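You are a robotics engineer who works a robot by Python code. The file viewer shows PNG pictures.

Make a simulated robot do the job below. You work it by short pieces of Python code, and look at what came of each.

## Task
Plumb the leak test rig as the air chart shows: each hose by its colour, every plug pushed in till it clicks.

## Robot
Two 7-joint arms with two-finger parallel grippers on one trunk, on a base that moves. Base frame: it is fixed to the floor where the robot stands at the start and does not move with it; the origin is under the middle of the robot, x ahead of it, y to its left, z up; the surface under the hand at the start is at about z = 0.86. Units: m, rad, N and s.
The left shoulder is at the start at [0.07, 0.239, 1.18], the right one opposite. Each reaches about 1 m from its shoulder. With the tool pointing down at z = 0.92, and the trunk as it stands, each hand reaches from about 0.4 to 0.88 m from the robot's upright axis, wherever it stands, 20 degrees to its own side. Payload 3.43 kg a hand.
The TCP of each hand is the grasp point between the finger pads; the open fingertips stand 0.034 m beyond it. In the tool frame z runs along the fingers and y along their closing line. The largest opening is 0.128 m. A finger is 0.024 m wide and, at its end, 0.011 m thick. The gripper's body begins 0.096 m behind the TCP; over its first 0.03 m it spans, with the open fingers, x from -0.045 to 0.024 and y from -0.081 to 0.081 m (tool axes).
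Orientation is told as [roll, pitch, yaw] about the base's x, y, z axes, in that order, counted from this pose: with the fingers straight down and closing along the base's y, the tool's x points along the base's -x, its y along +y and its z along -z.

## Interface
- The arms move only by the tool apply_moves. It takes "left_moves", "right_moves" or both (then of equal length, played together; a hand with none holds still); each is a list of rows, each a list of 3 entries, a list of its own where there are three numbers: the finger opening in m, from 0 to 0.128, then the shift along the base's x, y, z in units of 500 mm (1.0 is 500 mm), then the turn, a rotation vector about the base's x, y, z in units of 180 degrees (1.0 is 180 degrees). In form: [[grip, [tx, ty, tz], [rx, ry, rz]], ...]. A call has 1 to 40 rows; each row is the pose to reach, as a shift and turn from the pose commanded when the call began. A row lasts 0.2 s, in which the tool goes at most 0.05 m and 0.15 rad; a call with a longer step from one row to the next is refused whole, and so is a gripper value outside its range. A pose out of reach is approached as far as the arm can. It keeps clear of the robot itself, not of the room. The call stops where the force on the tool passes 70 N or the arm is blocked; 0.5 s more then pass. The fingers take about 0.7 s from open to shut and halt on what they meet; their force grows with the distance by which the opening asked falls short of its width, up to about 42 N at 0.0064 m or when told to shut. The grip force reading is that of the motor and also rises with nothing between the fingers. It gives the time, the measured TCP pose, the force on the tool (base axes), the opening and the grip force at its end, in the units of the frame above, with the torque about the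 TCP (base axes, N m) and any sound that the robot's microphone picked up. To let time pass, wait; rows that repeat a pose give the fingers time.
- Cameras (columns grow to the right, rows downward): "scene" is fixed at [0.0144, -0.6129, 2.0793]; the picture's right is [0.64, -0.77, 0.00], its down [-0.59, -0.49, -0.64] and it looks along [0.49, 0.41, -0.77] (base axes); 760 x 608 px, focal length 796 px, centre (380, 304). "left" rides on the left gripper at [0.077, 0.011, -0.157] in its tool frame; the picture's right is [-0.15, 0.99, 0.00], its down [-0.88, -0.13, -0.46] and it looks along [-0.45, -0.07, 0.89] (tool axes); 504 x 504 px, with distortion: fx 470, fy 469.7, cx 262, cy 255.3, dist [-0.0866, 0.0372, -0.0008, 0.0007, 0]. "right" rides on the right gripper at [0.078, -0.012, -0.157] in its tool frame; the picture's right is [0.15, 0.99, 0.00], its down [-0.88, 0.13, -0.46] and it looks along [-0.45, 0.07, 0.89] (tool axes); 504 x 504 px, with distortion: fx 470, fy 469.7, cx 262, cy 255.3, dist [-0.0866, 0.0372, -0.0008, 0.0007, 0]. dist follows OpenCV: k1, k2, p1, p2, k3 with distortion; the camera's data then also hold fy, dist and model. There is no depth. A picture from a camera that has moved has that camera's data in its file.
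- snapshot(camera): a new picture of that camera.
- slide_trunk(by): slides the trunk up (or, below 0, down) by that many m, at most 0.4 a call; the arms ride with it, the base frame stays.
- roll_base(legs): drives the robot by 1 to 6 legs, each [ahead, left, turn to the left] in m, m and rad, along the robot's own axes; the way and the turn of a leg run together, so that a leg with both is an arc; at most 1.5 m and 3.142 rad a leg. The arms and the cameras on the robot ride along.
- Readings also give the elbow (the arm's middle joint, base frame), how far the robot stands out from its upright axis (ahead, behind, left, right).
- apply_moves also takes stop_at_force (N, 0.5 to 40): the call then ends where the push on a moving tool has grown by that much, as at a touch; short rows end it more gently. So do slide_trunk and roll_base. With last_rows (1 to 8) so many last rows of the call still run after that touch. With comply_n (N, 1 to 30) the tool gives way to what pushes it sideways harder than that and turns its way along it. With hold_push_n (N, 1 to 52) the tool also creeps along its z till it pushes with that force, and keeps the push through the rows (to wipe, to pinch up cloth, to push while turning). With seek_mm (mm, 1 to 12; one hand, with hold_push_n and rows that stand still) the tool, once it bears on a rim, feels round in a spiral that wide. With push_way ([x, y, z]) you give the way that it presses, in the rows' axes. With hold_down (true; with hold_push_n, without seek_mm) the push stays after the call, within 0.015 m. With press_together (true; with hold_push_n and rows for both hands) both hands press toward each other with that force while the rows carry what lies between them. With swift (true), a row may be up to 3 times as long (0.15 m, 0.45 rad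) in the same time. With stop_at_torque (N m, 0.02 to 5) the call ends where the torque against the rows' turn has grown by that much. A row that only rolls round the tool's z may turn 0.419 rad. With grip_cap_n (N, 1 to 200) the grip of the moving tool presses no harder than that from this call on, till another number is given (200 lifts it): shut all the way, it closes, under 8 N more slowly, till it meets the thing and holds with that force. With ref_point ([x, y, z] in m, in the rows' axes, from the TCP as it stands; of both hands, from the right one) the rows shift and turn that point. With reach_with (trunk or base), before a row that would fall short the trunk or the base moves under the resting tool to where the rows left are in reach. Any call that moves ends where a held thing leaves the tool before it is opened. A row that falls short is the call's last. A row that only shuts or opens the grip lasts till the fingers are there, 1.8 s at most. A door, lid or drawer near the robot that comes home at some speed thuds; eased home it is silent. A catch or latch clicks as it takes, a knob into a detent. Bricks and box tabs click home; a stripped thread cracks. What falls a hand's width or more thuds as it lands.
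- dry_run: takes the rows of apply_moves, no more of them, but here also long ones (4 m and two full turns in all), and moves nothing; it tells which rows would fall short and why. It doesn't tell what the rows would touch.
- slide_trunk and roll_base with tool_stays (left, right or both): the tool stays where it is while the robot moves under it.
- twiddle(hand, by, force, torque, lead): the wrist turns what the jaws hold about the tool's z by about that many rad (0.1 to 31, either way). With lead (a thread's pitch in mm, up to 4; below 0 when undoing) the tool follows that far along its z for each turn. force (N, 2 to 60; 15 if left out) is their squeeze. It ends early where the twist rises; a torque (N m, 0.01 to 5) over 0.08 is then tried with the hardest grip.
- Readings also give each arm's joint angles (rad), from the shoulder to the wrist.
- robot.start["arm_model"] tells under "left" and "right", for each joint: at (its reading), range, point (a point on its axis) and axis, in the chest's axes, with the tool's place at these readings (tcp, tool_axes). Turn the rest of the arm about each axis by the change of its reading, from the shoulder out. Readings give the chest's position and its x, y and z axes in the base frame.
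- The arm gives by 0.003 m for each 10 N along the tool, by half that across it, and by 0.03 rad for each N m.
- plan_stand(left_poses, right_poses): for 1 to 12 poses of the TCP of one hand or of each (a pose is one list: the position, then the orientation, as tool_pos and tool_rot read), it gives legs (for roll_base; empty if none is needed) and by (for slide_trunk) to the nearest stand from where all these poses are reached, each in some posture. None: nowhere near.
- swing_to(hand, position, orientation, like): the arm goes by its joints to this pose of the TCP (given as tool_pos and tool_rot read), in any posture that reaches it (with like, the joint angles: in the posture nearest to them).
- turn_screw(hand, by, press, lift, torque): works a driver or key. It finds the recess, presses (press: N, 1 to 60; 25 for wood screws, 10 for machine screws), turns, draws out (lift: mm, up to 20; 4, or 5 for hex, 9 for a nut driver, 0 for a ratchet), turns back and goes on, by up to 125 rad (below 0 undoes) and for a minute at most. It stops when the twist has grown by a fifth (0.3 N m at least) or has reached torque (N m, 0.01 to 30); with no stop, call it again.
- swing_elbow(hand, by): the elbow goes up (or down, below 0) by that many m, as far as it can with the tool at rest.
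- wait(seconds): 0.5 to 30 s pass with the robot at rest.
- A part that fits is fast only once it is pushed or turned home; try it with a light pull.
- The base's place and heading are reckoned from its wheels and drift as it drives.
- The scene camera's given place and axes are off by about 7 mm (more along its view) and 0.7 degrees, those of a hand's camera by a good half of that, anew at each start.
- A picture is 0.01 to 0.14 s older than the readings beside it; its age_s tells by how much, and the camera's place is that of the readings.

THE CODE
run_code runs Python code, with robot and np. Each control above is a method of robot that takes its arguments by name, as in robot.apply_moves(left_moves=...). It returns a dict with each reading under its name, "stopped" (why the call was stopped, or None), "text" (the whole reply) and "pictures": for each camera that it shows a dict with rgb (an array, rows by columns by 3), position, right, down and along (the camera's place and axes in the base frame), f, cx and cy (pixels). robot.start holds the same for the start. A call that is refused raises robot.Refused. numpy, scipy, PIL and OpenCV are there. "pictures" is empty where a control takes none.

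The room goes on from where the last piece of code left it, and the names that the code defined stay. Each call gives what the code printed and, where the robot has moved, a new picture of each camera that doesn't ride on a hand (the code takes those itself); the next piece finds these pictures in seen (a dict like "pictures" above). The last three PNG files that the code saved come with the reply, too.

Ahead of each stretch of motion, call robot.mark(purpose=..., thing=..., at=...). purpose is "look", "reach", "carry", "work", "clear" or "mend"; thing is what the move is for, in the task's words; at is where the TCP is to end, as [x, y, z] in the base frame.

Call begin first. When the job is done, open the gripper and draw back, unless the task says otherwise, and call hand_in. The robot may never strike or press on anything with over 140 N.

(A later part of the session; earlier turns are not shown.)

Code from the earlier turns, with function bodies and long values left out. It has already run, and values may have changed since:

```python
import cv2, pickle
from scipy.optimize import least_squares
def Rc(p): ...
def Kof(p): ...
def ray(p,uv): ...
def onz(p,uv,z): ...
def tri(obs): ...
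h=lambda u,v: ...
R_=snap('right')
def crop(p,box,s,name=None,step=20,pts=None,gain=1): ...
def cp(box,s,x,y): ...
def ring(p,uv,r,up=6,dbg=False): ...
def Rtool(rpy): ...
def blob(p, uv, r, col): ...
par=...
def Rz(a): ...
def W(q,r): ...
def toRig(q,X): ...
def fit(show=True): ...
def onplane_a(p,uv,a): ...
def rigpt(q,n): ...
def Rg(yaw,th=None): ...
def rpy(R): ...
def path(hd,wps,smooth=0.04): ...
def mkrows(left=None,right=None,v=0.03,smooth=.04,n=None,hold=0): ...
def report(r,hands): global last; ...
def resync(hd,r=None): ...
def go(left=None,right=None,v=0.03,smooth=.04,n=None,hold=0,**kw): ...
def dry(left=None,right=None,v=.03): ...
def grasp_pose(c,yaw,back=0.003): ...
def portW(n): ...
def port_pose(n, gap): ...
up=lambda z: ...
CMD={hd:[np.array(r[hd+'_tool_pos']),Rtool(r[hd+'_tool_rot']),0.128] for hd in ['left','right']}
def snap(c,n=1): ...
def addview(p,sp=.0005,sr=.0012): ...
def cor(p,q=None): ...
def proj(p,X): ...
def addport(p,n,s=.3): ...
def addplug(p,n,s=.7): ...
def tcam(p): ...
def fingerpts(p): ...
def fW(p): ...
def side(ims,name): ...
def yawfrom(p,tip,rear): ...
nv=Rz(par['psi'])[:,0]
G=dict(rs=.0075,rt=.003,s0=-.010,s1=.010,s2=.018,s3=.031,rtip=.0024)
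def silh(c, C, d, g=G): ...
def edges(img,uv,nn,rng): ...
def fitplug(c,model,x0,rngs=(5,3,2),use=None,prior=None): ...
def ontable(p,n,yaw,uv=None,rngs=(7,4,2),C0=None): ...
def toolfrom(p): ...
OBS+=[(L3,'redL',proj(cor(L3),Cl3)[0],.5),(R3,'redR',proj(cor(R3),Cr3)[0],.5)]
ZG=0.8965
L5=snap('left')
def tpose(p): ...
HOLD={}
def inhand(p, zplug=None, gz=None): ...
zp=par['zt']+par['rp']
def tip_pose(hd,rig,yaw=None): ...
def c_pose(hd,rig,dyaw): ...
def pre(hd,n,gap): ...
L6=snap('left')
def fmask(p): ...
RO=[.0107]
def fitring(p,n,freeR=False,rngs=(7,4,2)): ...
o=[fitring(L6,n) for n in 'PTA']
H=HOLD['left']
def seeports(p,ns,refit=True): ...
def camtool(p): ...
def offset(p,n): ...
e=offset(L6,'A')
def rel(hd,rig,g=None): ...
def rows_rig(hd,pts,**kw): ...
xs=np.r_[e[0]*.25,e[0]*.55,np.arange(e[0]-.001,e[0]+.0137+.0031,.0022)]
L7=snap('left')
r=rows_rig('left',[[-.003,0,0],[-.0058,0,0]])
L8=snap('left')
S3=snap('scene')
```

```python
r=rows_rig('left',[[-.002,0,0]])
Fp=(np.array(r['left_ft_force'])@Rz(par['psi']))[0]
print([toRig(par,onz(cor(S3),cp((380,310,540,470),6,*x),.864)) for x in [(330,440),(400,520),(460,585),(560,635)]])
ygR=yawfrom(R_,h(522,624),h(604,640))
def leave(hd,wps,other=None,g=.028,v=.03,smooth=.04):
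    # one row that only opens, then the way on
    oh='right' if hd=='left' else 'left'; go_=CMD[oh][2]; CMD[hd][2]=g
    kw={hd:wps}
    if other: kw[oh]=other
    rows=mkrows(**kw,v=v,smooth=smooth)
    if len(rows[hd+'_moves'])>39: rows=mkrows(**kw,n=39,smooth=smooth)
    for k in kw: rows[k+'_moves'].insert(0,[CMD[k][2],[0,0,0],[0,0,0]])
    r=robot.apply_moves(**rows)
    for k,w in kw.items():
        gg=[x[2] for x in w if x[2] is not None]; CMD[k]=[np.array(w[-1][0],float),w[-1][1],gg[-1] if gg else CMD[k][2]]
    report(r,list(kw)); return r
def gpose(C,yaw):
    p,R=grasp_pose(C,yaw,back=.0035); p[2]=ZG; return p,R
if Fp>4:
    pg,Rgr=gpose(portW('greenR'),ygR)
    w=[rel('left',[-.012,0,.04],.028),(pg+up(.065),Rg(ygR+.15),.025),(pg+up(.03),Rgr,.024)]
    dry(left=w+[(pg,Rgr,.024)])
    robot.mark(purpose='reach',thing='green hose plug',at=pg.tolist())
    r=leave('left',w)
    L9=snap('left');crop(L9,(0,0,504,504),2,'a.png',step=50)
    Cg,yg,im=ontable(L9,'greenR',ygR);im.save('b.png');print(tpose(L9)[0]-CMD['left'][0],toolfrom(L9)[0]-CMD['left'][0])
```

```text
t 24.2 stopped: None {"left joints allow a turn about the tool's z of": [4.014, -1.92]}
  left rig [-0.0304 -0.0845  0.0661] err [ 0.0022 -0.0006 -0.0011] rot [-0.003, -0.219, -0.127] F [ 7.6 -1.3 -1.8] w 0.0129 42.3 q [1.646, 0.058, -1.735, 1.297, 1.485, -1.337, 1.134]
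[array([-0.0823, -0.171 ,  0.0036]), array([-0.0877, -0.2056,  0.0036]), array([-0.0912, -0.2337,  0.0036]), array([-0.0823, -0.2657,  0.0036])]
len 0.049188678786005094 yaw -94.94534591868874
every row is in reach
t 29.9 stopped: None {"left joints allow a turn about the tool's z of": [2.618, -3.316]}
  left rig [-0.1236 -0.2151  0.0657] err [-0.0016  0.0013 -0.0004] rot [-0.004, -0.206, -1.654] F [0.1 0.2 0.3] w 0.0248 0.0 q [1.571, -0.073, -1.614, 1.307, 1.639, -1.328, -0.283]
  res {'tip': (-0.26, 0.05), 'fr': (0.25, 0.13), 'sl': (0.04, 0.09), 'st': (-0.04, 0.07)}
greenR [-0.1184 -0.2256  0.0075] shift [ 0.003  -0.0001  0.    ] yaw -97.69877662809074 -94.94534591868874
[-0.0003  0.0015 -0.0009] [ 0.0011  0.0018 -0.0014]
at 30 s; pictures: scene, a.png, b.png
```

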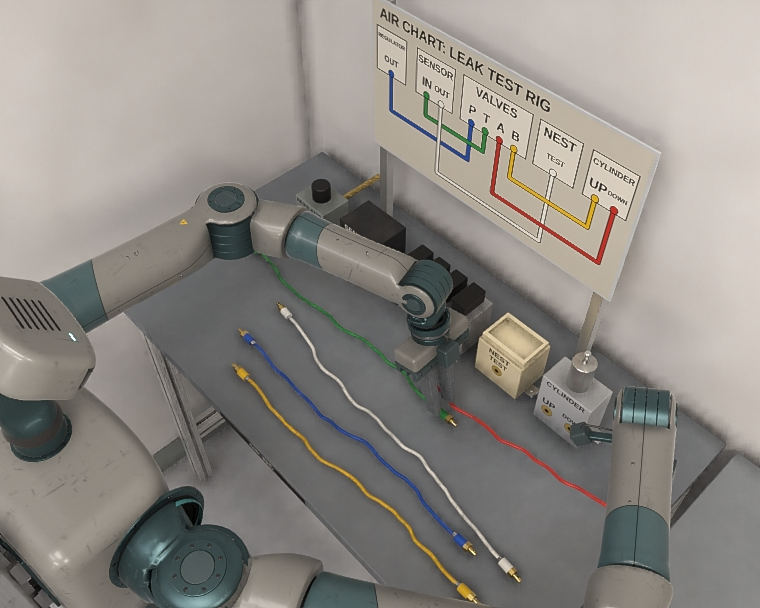

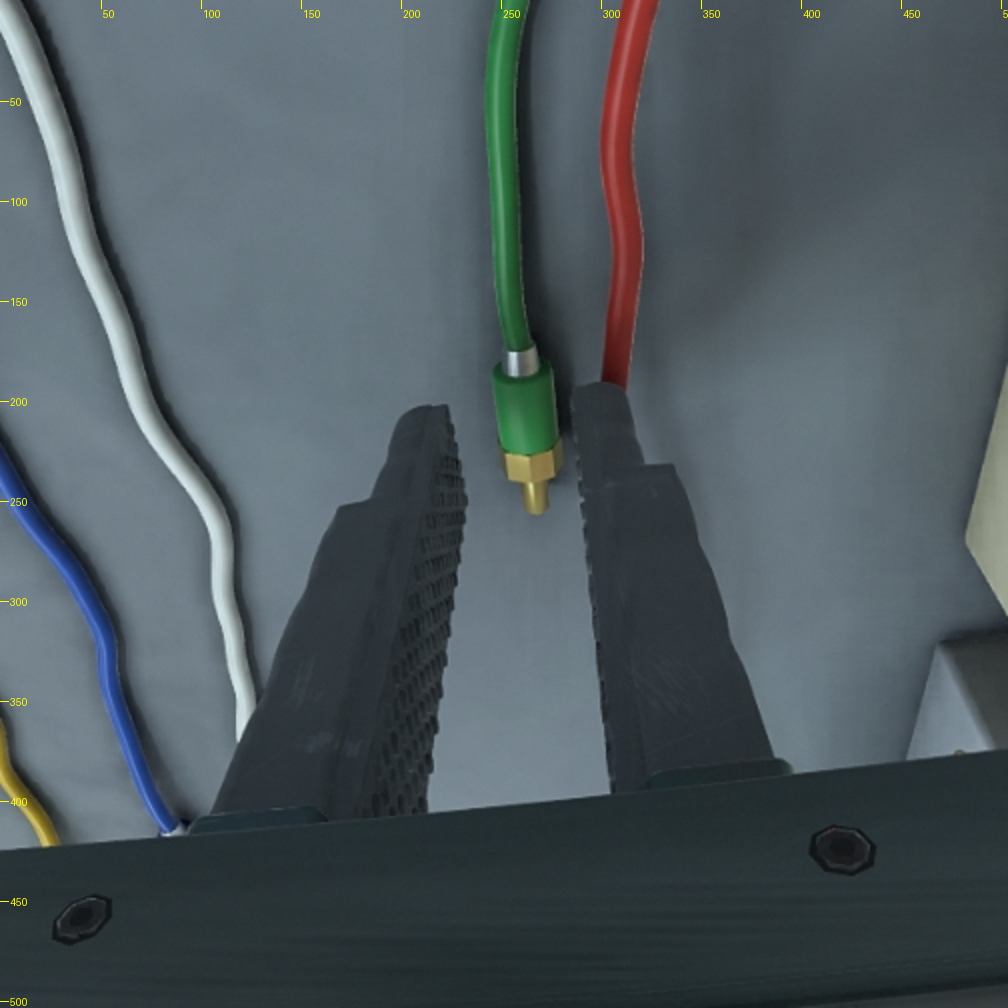

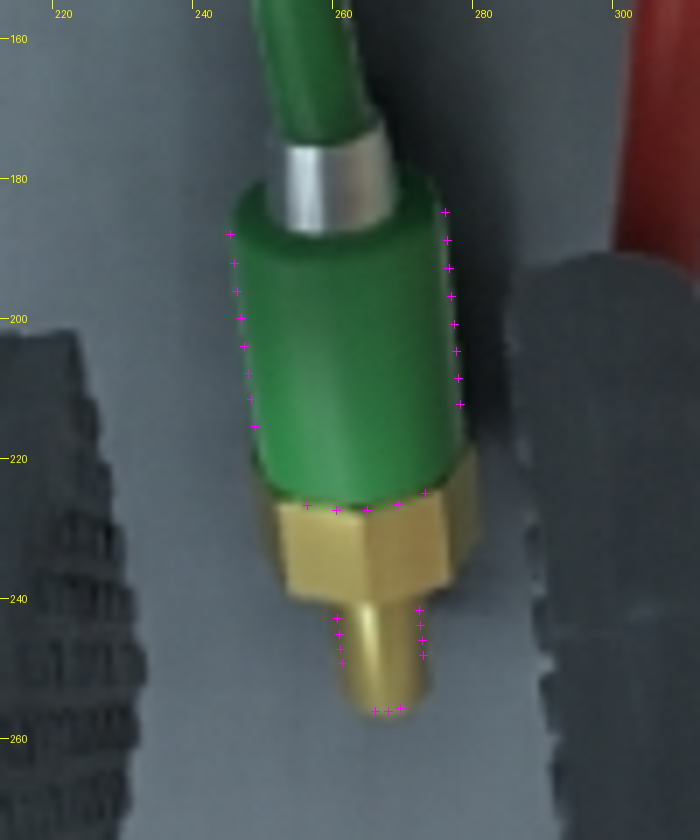

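```python
CMD['left'][0][2]-=.0008;CMD['right'][0][2]+=.0012;ZG=.896
pg,Rgr=gpose(Cg-(toolfrom(L9)[0]-CMD['left'][0])*[1,1,0],yg); pg=pg-nv*.0012
robot.mark(purpose='reach',thing='green hose plug',at=pg.tolist())
wl=[(pg+up(.016),Rgr,.0215),(pg,Rgr,.0215)];wr=[rel('right',[.012,-.012,0],0)]
rows=mkrows(left=wl,n=6,smooth=.01);rows.update(mkrows(right=wr,n=3,hold=3))
r=robot.apply_moves(**rows);CMD['left']=list(wl[-1]);CMD['right']=list(wr[-1]);report(r,['left','right'])
L10=snap('left');crop(L10,(140,100,380,340),4,'a.png',gain=1.5)
```

```text
t 31.8 stopped: None {"left joints allow a turn about the tool's z of": [2.618, -3.316], "right joints allow a turn about the tool's z of": [4.363, -1.571]}
  left rig [-0.1204 -0.2182  0.0372] err [-0.0001 -0.0003  0.0016] rot [0.001, -0.209, -1.704] F [-0.8  0.6 -0.5] w 0.0219 0.0 q [1.524, -0.082, -1.628, 1.285, 1.607, -1.304, -0.349]
  right rig [-0.0576 -0.5899  0.0894] err [-0.0002  0.001  -0.0009] rot [-0.006, -0.204, -1.345] F [-0.3 -0.2 -1.3] w 0.0129 36.3 q [1.635, 1.166, -1.635, 1.536, -1.752, 1.599, -1.428]
at 32 s; pictures: scene, a.png
```

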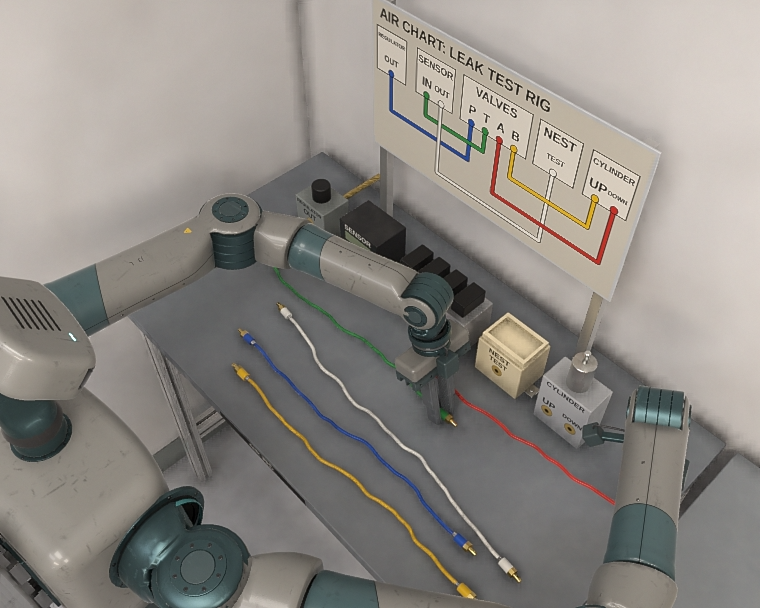

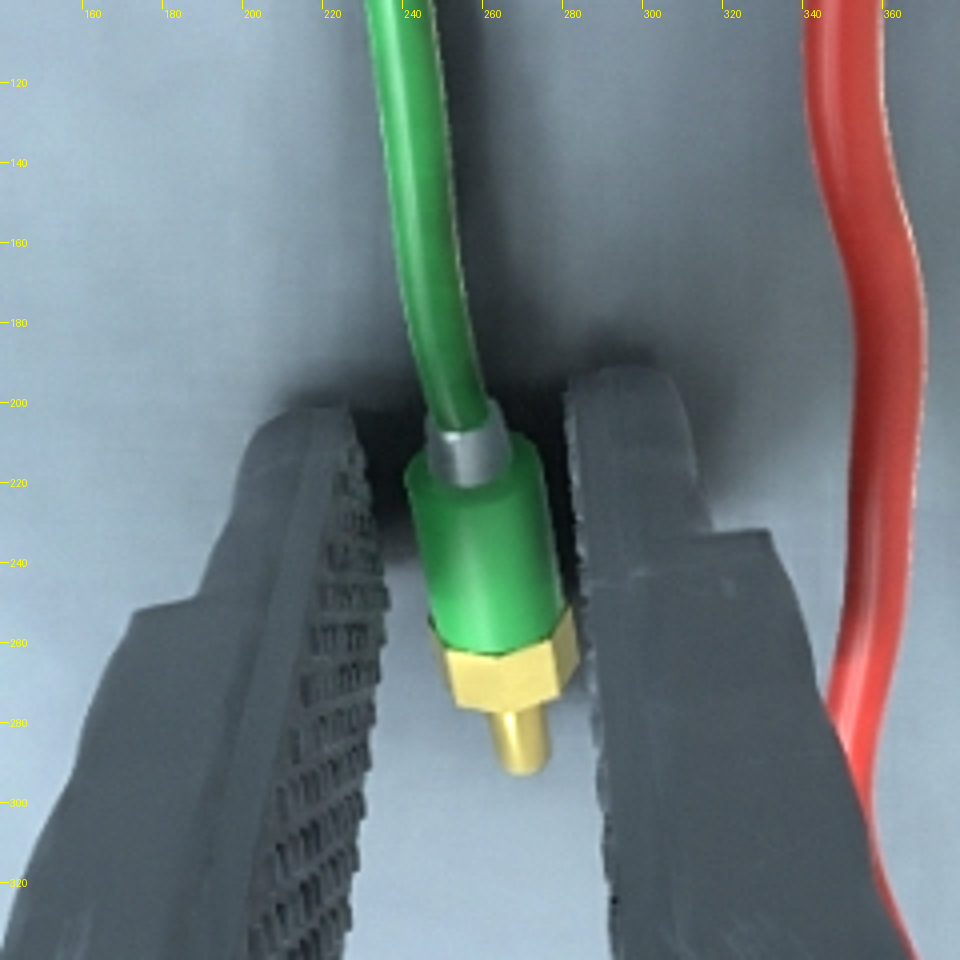

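```python
def shut(hds):
    r=robot.apply_moves(**{hd+'_moves':[[0,[0,0,0],[0,0,0]]] for hd in hds})
    for hd in hds: CMD[hd][2]=0.
    report(r,hds); ims=[]
    for hd in hds:
        p=snap(hd); z=(2*CMD[hd][0][2]+p['tp'][2]+toolfrom(p)[0][2])/4; ims.append(inhand(p,gz=z-zp)); HOLD[hd]['C'][1]+={'left':.0003,'right':-.0002}[hd]
    side(ims,'c.png')
    return all(.0115<r[hd+'_grip_width']<.0145 and r[hd+'_finger_force']>25 for hd in hds)
ok=shut(['left'])
if ok:
    robot.mark(purpose='carry',thing='green plug to valves T, red plug to cylinder DOWN',at=pre('left','T',.008)[0].tolist())
    bT=rigpt(par,'T')[1];bD=rigpt(par,'down')[1]
    r=go(left=[(*c_pose('left',[-.122,-.215,.045],-84),0),(*c_pose('left',[-.135,-.09,.055],-20),0),(*c_pose('left',[-.095,bT,.045],0),0),(*pre('left','T',.008),0)],
         right=[(*c_pose('right',[-.10,-.53,.06],-35),0),(*c_pose('right',[-.105,bD-.01,.048],0),0),(*c_pose('right',[-.07,bD,.04],0),0),(*pre('right','down',.008),0)],v=.028)
    La=snap('left');Ra=snap('right')
    crop(La,(0,0,504,504),2,'a.png',step=50,pts=proj(cor(La),[portW(n) for n in 'PTAB']));crop(Ra,(0,0,504,504),2,'b.png',step=50,pts=proj(cor(Ra),[portW(n) for n in ['up','down']]))
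    seeports(La,'PTB',False);seeports(Ra,['up','down']);eL=offset(La,'T');eR=offset(Ra,'down')
```

```text
t 32.4 stopped: None {'left_mean force': [0.14, -0.13, 0.45], 'right_mean force': [-0.04, 1.13, -0.07], "left joints allow a turn about the tool's z of": [2.618, -3.316]}
  left rig [-0.1207 -0.2169  0.0346] err [-0.0002  0.001  -0.001 ] rot [0.0, -0.209, -1.704] F [ 0.1  0.1 -0.9] w 0.0127 41.8 q [1.522, -0.082, -1.628, 1.279, 1.609, -1.306, -0.351]
  res {'fr': (0.22, 0.21), 'tip': (-0.28, 0.09)}
left in hand: down 0.0276 ahead [0.0102]
t 37.2 stopped: None {"left joints allow a turn about the tool's z of": [4.014, -1.92], "right joints allow a turn about the tool's z of": [5.236, -0.698]}
  left rig [-0.0503 -0.0399  0.0672] err [-0.0003  0.0005  0.0017] rot [0.004, -0.21, -0.129] F [0.1 0.1 0.2] w 0.0127 41.9 q [1.639, 0.171, -1.721, 1.442, 1.456, -1.358, 1.164]
  right rig [-0.0489 -0.4084  0.0678] err [ 0.0025 -0.0012  0.0008] rot [-0.003, -0.206, -0.129] F [ 0.9 -0.4  0.1] w 0.013 36.5 q [1.581, 1.042, -1.628, 1.784, -1.744, 1.391, -2.25]
 ring P off mm [0.24 2.63] n 44 res 0.05
 ring T off mm [0.89 2.6 ] n 23 res 0.04
 ring B off mm [1.7  2.46] n 63 res 0.1
 ring down off mm [1.05 1.64] n 25 res 0.03
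rms 0.5575333374822291 [('right', 'redR', array([-1.8, -1. ]))]
{'x0': 0.8204, 'psi': -0.1258, 'zt': 0.8605, 'hp': 0.0379, 'rp': 0.0075, 'dp': 0.044} view [-0.4 -0.5  0.   0.3 -0.2  0. ]
 ring T off mm [-0.02  0.05] n 24 res 0.01
 port-tip (in,left,up) mm [ 8.06 -0.15 -0.38] dir [ 1.     -0.002  -0.0001]
 ring down off mm [0.09 0.04] n 25 res 0.01
 port-tip (in,left,up) mm [ 8.57 -0.03  0.21] dir [ 1.     -0.0041 -0.002 ]
at 37 s; pictures: scene, c.png, a.png, b.png
```

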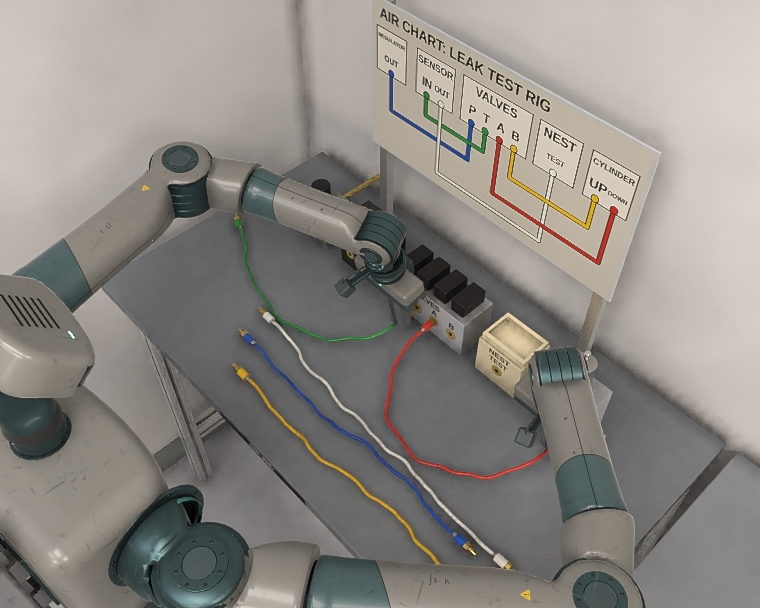

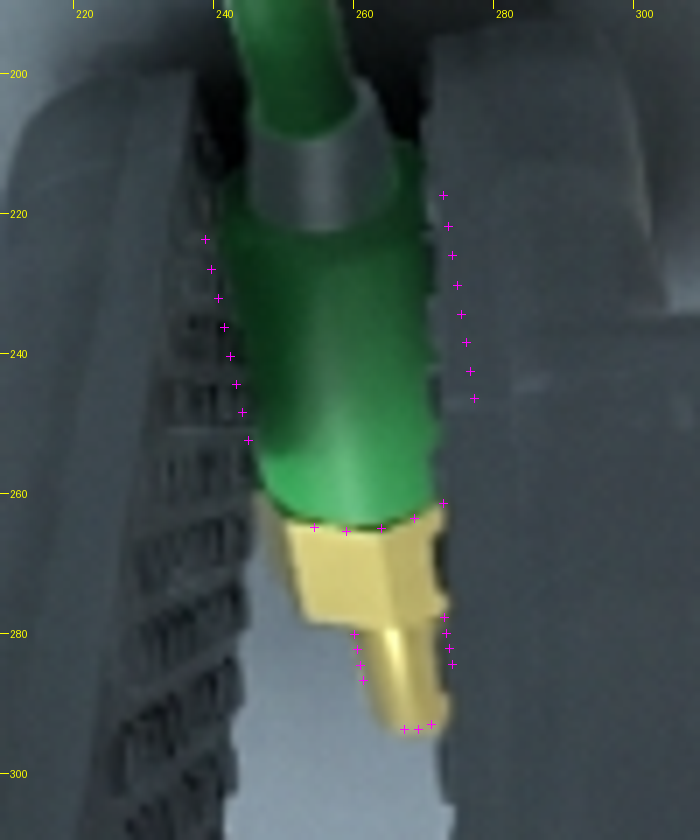

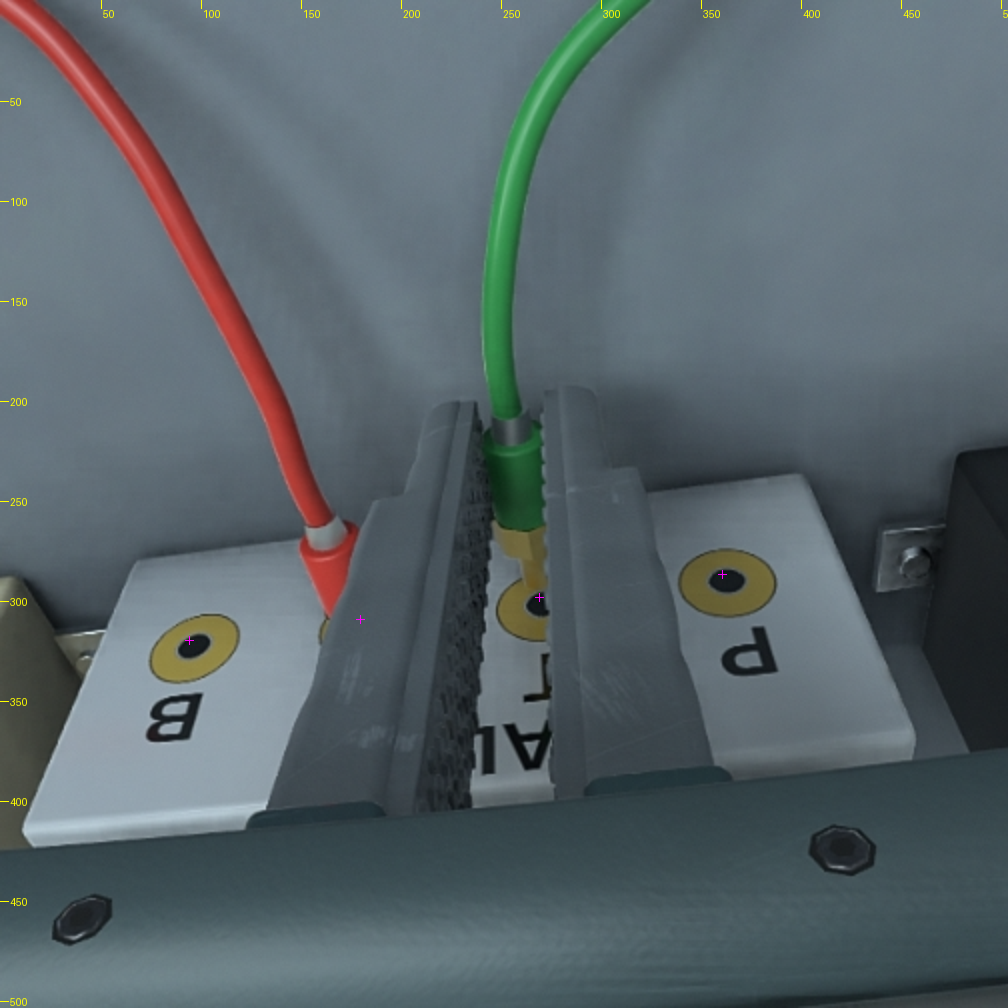

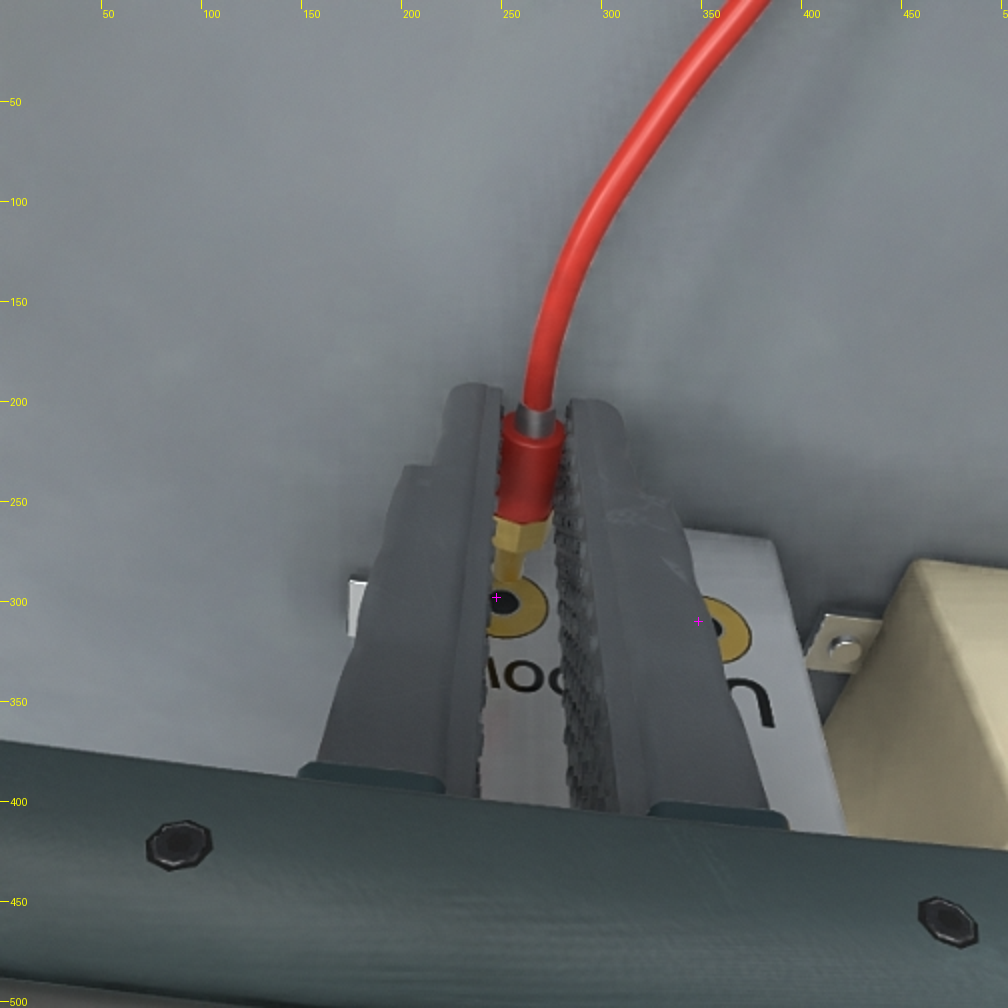

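```python
def Fin(r,hd): return float((np.array(r[hd+'_ft_force'])@Rz(par['psi']))[0])
def plug(hd,e,thing,over=.0033):
    robot.mark(purpose='work',thing=thing,at=rel(hd,e+[.0137,0,0])[0].tolist())
    xs=np.r_[e[0]*.25,e[0]*.55,np.linspace(e[0]-.001,e[0]+.0137+over,8)]
    r=rows_rig(hd,[[x,e[1],e[2]] for x in xs],stop_at_force=25); a=snap(hd); ims=[crop(a,(200,190,320,330),3,gain=1.5)]; ok=False
    if 'heard' in r and not r['stopped']:
        d=min((-Fin(r,hd)+6.5)/2300,.012)
        robot.mark(purpose='work',thing=thing+' (light pull)',at=rel(hd,[-d,0,0])[0].tolist())
        r=rows_rig(hd,[[-d*.4,0,0],[-d*.75,0,0],[-d,0,0]]); b=snap(hd); ims.append(crop(b,(200,190,320,330),3,gain=1.5)); ok=Fin(r,hd)>3.5
    print(thing,'HOLDS' if ok else 'CHECK'); return ok,ims
ok,i1=plug('left',eL,'green hose plug into valves T');i2=[]
if ok: ok,i2=plug('right',eR+[0,-.0001,0],'red hose plug into cylinder DOWN')
side(i1+i2,'a.png');S4=snap('scene');crop(S4,(200,190,380,380),6,'b.png');crop(S4,(390,450,550,608),6,'c.png')
```

```text
t 39.7 stopped: None {"left joints allow a turn about the tool's z of": [4.014, -1.92], 'heard': 'snap'}
  left rig [-0.0291 -0.0401  0.0672] err [-0.0041  0.001   0.0021] rot [0.001, -0.203, -0.127] F [-10.3   2.5   2.4] w 0.0127 42.2 q [1.625, 0.14, -1.709, 1.333, 1.47, -1.358, 1.086]
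t 40.6 stopped: None {"left joints allow a turn about the tool's z of": [4.014, -1.92]}
  left rig [-0.0303 -0.0409  0.0674] err [ 0.0019 -0.0007  0.0023] rot [0.0, -0.216, -0.125] F [4.9 2.7 2.4] w 0.0127 42.3 q [1.627, 0.148, -1.71, 1.361, 1.452, -1.353, 1.112]
green hose plug into valves T HOLDS
t 43.2 stopped: None {"right joints allow a turn about the tool's z of": [5.236, -0.698], 'heard': 'snap'}
  right rig [-0.0287 -0.408   0.0673] err [-0.0027 -0.0001  0.0002] rot [-0.001, -0.197, -0.126] F [-10.8   0.1   2.4] w 0.0129 35.7 q [1.578, 1.002, -1.623, 1.691, -1.724, 1.389, -2.307]
t 44.0 stopped: None {"right joints allow a turn about the tool's z of": [5.236, -0.698]}
  right rig [-0.0276 -0.4071  0.066 ] err [ 0.006  -0.0002 -0.0011] rot [-0.002, -0.215, -0.128] F [ 5.6 -1.3 -0.6] w 0.0129 36.1 q [1.576, 1.012, -1.623, 1.716, -1.742, 1.379, -2.288]
red hose plug into cylinder DOWN HOLDS
at 44 s; pictures: scene, a.png, b.png, c.png
```

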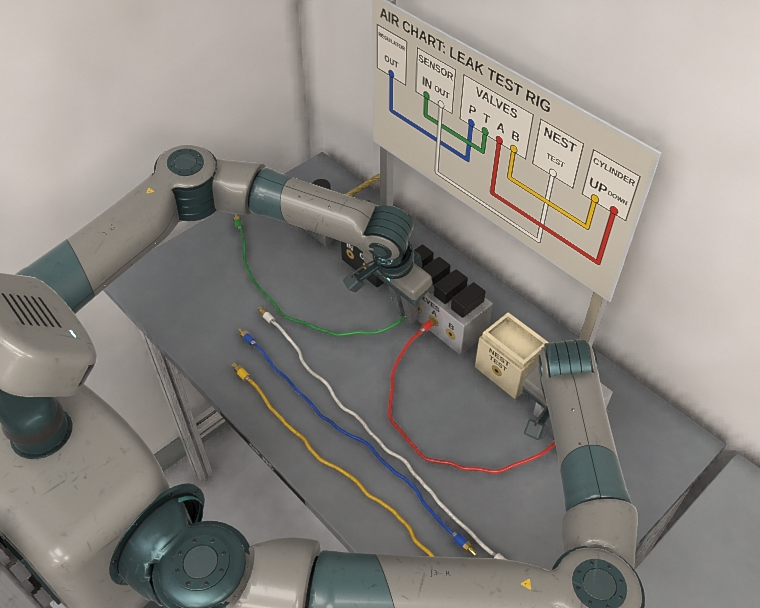

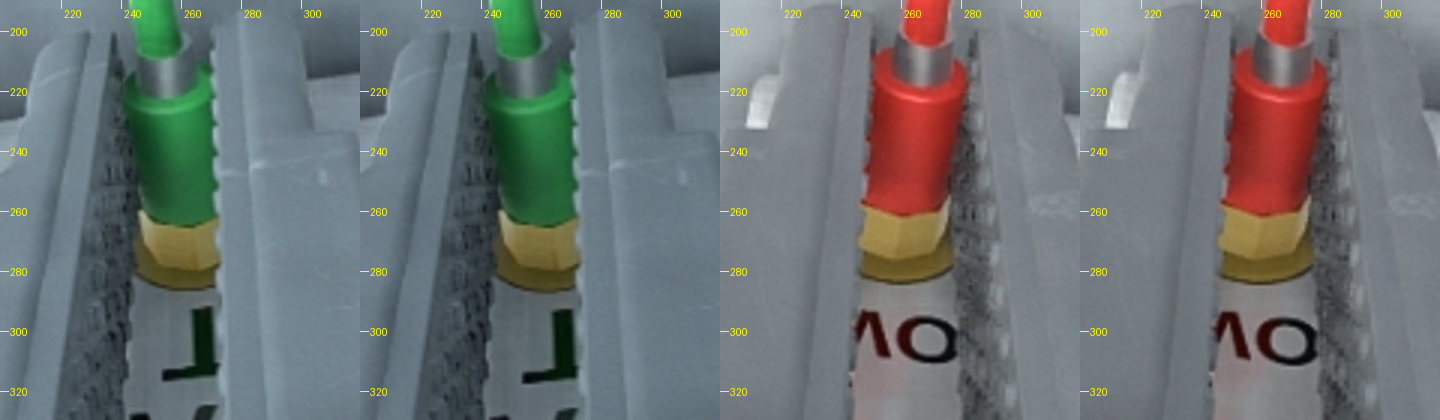

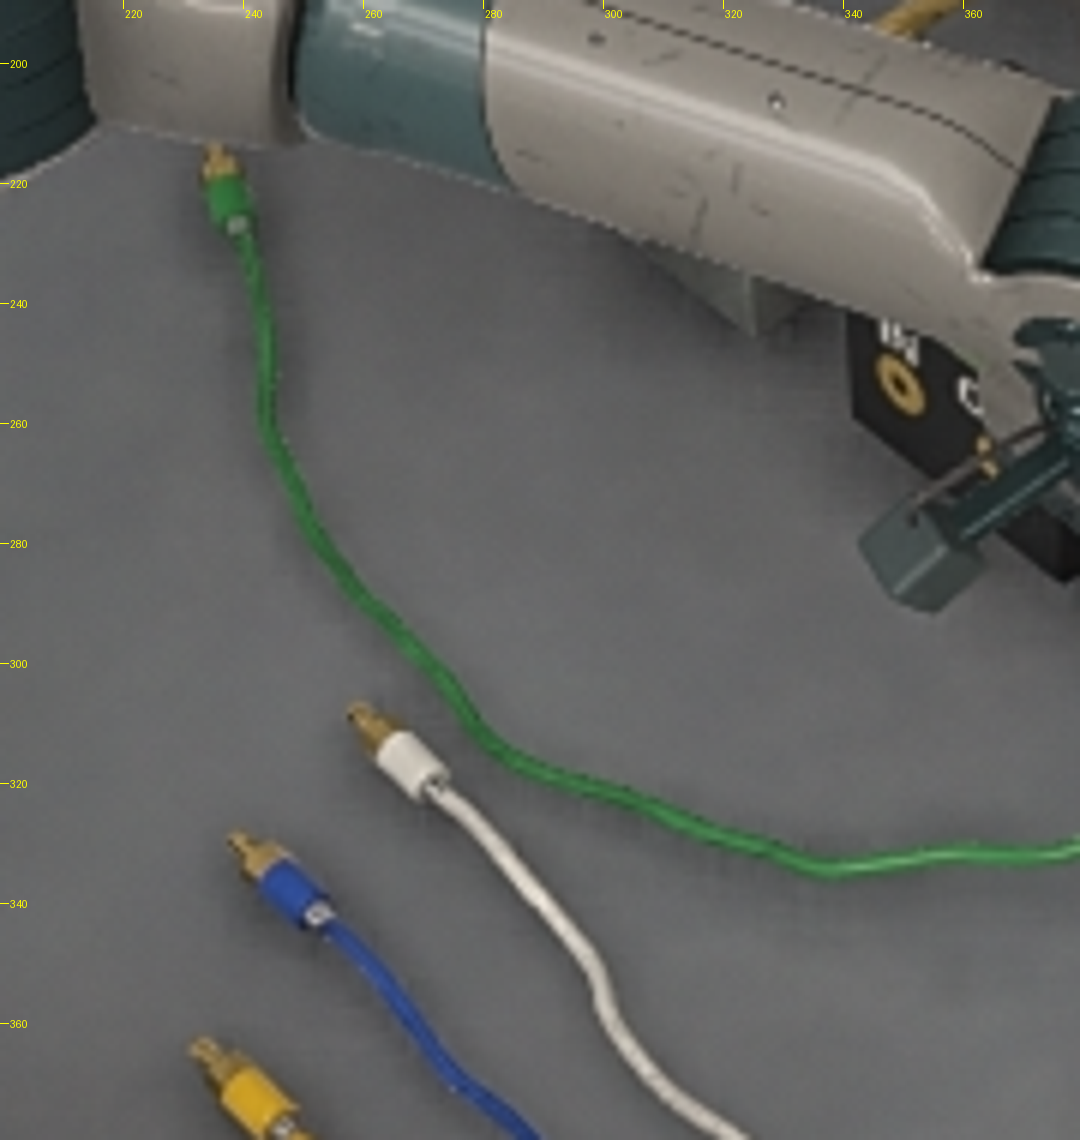

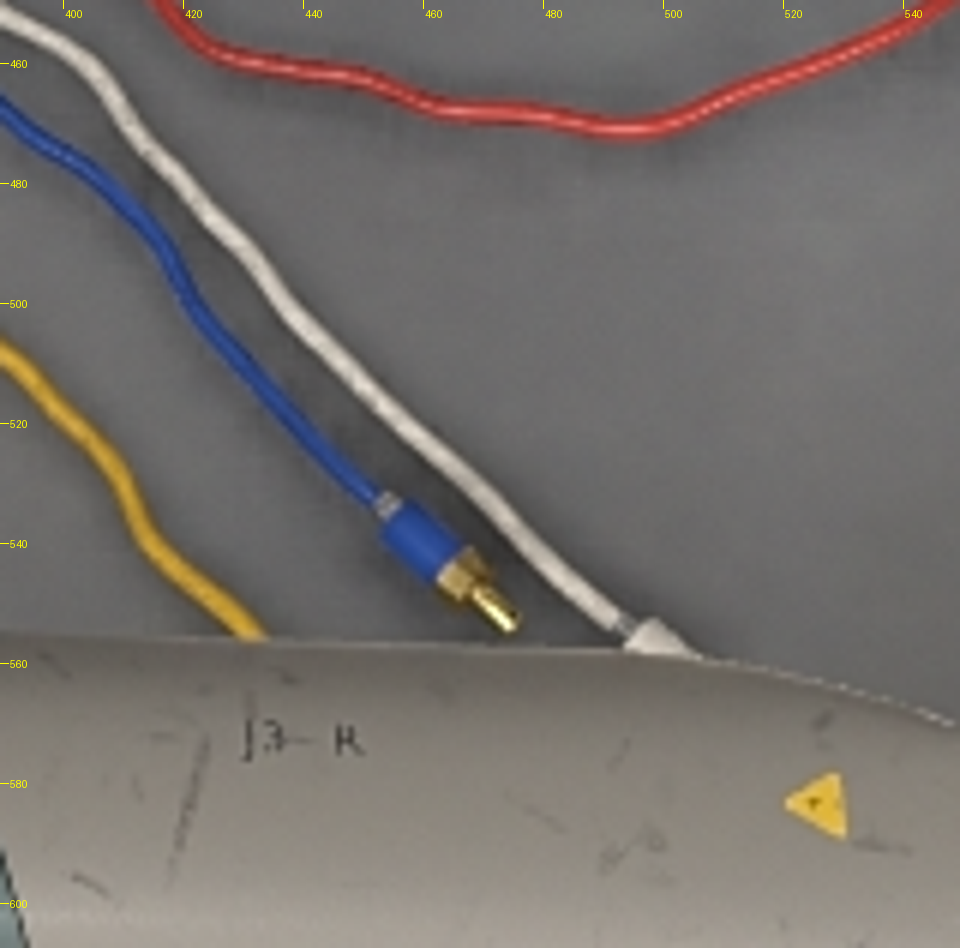

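```python
def leave(left=None,right=None,opens=('left','right'),g=.026,v=.032,smooth=.04):
    kw={k:w for k,w in [('left',left),('right',right)] if w}
    for k in kw:
        if k in opens: CMD[k][2]=g
    rows=mkrows(**kw,v=v,smooth=smooth)
    if max(map(len,rows.values()))>39: rows=mkrows(**kw,n=39,smooth=smooth)
    for k in kw: rows[k+'_moves'].insert(0,[CMD[k][2],[0,0,0],[0,0,0]])
    r=robot.apply_moves(**rows)
    for k,w in kw.items():
        gg=[x[2] for x in w if x[2] is not None]; CMD[k]=[np.array(w[-1][0],float),w[-1][1],gg[-1] if gg else CMD[k][2]]
    report(r,list(kw)); return r
CwL=onz(cor(S4),blob(S4,(268,316.5),13,'white'),zp);ywL=yawfrom(S4,cp((200,190,380,380),6,355,710),cp((200,190,380,380),6,440,792))
CwR=onz(cor(S4),(499.5,559),zp);ywR=yawfrom(S4,(513,569),cp((390,450,550,608),6,615,621))
print(toRig(par,CwL),toRig(par,CwR))
pl,Rl=gpose(CwL,ywL);pr,Rr=gpose(CwR,ywR)
wl=[rel('left',[-.012,0,.04],.026),(pl+up(.06),Rg(ywL-.12),.026),(pl+up(.03),Rl,.026)]
wr=[rel('right',[-.012,0,.04],.026),(pr+up(.06),Rg(ywR+.12),.026),(pr+up(.03),Rr,.026)]
dry(left=wl+[(pl,Rl,.026)],right=wr+[(pr,Rr,.026)])
robot.mark(purpose='reach',thing='white hose plugs',at=pl.tolist())
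r=leave(wl,wr)
def look(hd,n,C,yaw,uv=None):
    p=snap(hd);c=cor(p)
    if uv is None:
        uv=proj(c,C)[0]
        if not n.startswith('white'): uv=blob(p,uv,34,n[:-1])
    C2,y2,im=ontable(p,n,yaw,uv=uv); err=toolfrom(p)[0]-CMD[hd][0]; print('  moved',C2-C,'cam err',err,'tool err',p['tp']-CMD[hd][0])
    return C2-err*[1,1,0]*.7,y2,im,p
CL,yL,a,Lb=look('left','whiteL',CwL,ywL);CR,yR,b,Rb=look('right','whiteR',CwR,ywR)
side([a,b],'a.png');side([crop(Lb,(0,0,504,400),1,step=50),crop(Rb,(0,0,504,400),1,step=50)],'b.png')
```

```text
len 0.046050388189310516 yaw 81.56437852096528
len 0.03910634994874898 yaw -90.53294926114495
[-0.21    0.1588  0.0074] [-0.246  -0.4715  0.0074]
every row is in reach
t 50.4 stopped: None {"left joints allow a turn about the tool's z of": [5.76, -0.175], "right joints allow a turn about the tool's z of": [3.491, -2.443]}
  left rig [-0.2103  0.1482  0.0667] err [-0.0002 -0.0009  0.0012] rot [-0.004, -0.209, 1.423] F [ 0.3  0.5 -0.4] w 0.0257 0.0 q [1.681, 0.578, -1.768, 1.977, 1.525, -1.602, 2.815]
  right rig [-0.2462 -0.4611  0.0649] err [ 0.0011  0.0006 -0.0006] rot [-0.003, -0.203, -1.577] F [-0.2 -0.   0.7] w 0.0259 0.0 q [1.574, 1.288, -1.634, 2.274, -1.723, 1.695, -0.581]
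  res {'tip': (-0.62, 0.0), 'fr': (0.28, 0.05), 'sl': (0.11, 0.05), 'st': (-0.19, 0.06)}
whiteL [-0.2085  0.1555  0.0075] shift [ 0.0011 -0.0034  0.    ] yaw 81.77142751355484 81.56437852096528
  moved [ 0.0011 -0.0035  0.0001] cam err [ 0.0017 -0.0007 -0.0007] tool err [-0.0002 -0.0009  0.0012]
  res {'tip': (-0.32, 0.23), 'fr': (0.15, 0.03), 'sl': (0.06, 0.27), 'st': (0.56, 0.39)}
whiteR [-0.2464 -0.4739  0.0075] shift [-0.0007 -0.0025  0.    ] yaw -93.56111306475911 -90.53294926114495
  moved [-0.0007 -0.0024  0.0001] cam err [ 0.0009  0.0003 -0.0003] tool err [ 0.0011  0.0006 -0.0006]
at 50 s; pictures: scene, a.png, b.png
```

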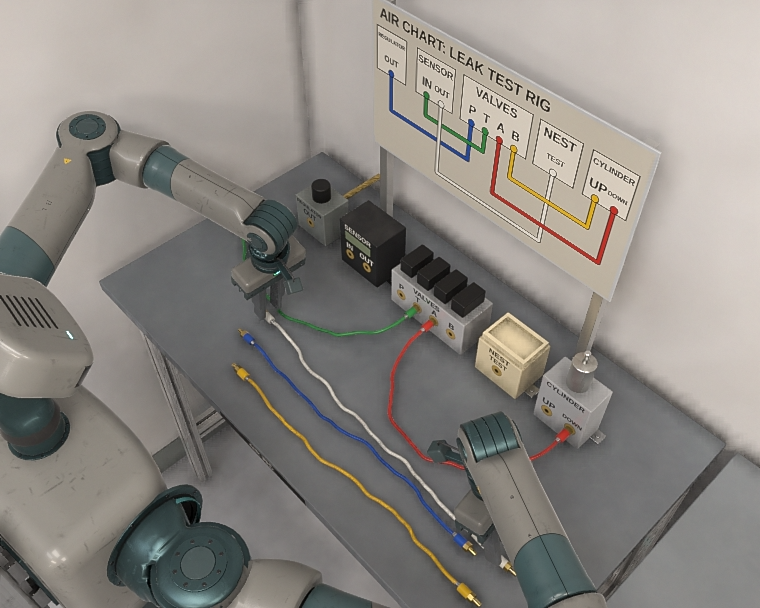

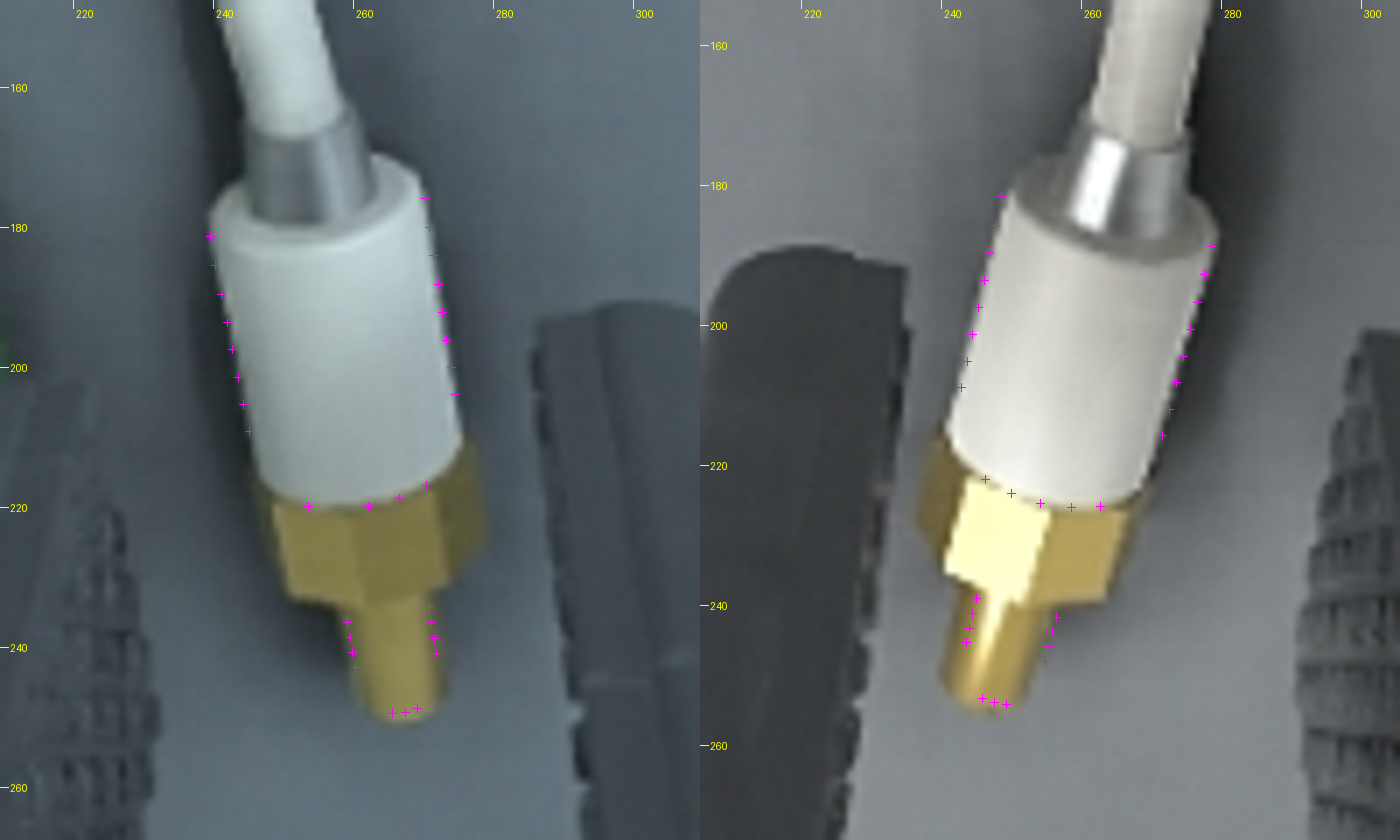

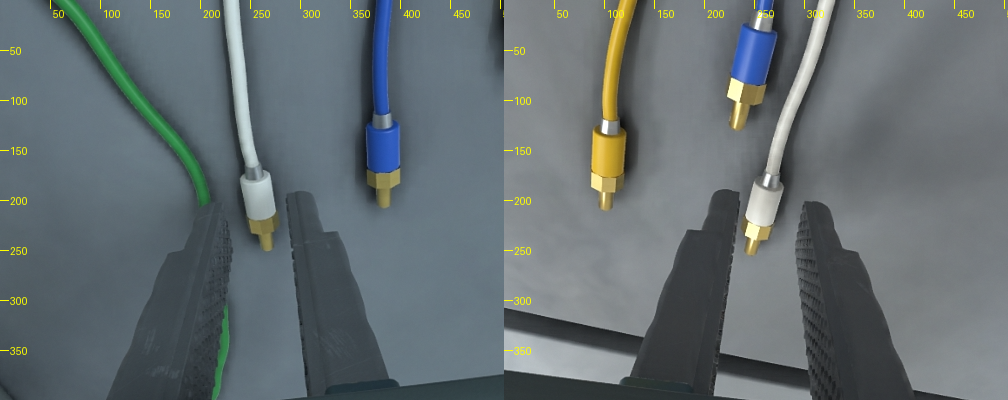

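```python
def descend(thing,**kw):
    w={}
    for hd,(C,y,g) in kw.items():
        p,R=gpose(C,y); w[hd]=[(p+up(.016),R,g),(p,R,g)]
    robot.mark(purpose='reach',thing=thing,at=list(w.values())[0][-1][0].tolist())
    r=go(**w,n=5,smooth=.01); return all(r[hd+'_ft_force'][2]<5 for hd in w)
ok=descend('white hose plugs',left=(CL-nv*.0005,yL,.022),right=(CR,yR-.005,.026))
side([crop(snap(hd),(150,140,370,340),3,gain=1.3) for hd in['left','right']],'b.png')
if ok: ok=shut(['left','right'])
print(ok)
```

```text
t 51.9 stopped: None {"left joints allow a turn about the tool's z of": [5.76, -0.175], "right joints allow a turn about the tool's z of": [3.491, -2.443]}
  left rig [-0.2104  0.1459  0.0357] err [-0.     -0.0002  0.0002] rot [-0.004, -0.209, 1.423] F [-0.   0.1 -0.8] w 0.0228 0.1 q [1.63, 0.565, -1.789, 1.967, 1.473, -1.576, 2.827]
  right rig [-0.2468 -0.4636  0.0341] err [ 0.0008  0.0008 -0.0014] rot [-0.003, -0.205, -1.634] F [0.3 0.5 0.4] w 0.0259 0.1 q [1.511, 1.285, -1.658, 2.258, -1.78, 1.649, -0.522]
t 52.5 stopped: None {'left_mean force': [-0.14, -0.23, -0.19], 'right_mean force': [0.28, 0.04, 0.58], "left joints allow a turn about the tool's z of": [5.76, -0.175], "right joints allow a turn about the tool's z of": [3.491, -2.443]}
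  left rig [-0.2106  0.1462  0.0359] err [-0.0002  0.0002  0.0004] rot [0.0, -0.212, 1.431] F [ 1.2 -0.1 -0.2] w 0.0128 41.7 q [1.63, 0.565, -1.789, 1.967, 1.477, -1.578, 2.833]
  right rig [-0.2466 -0.4636  0.0341] err [ 0.001   0.0008 -0.0014] rot [-0.004, -0.204, -1.636] F [-0.8 -0.   0.4] w 0.0129 41.9 q [1.511, 1.285, -1.658, 2.257, -1.778, 1.649, -0.524]
  res {'fr': (0.34, 0.17), 'tip': (-0.77, 0.0)}
left in hand: down 0.0279 ahead [0.0105]
  res {'fr': (0.11, 0.75), 'tip': (-0.19, 0.12)}
right in hand: down 0.0276 ahead [0.0104]
True
at 52 s; pictures: scene, b.png, c.png
```

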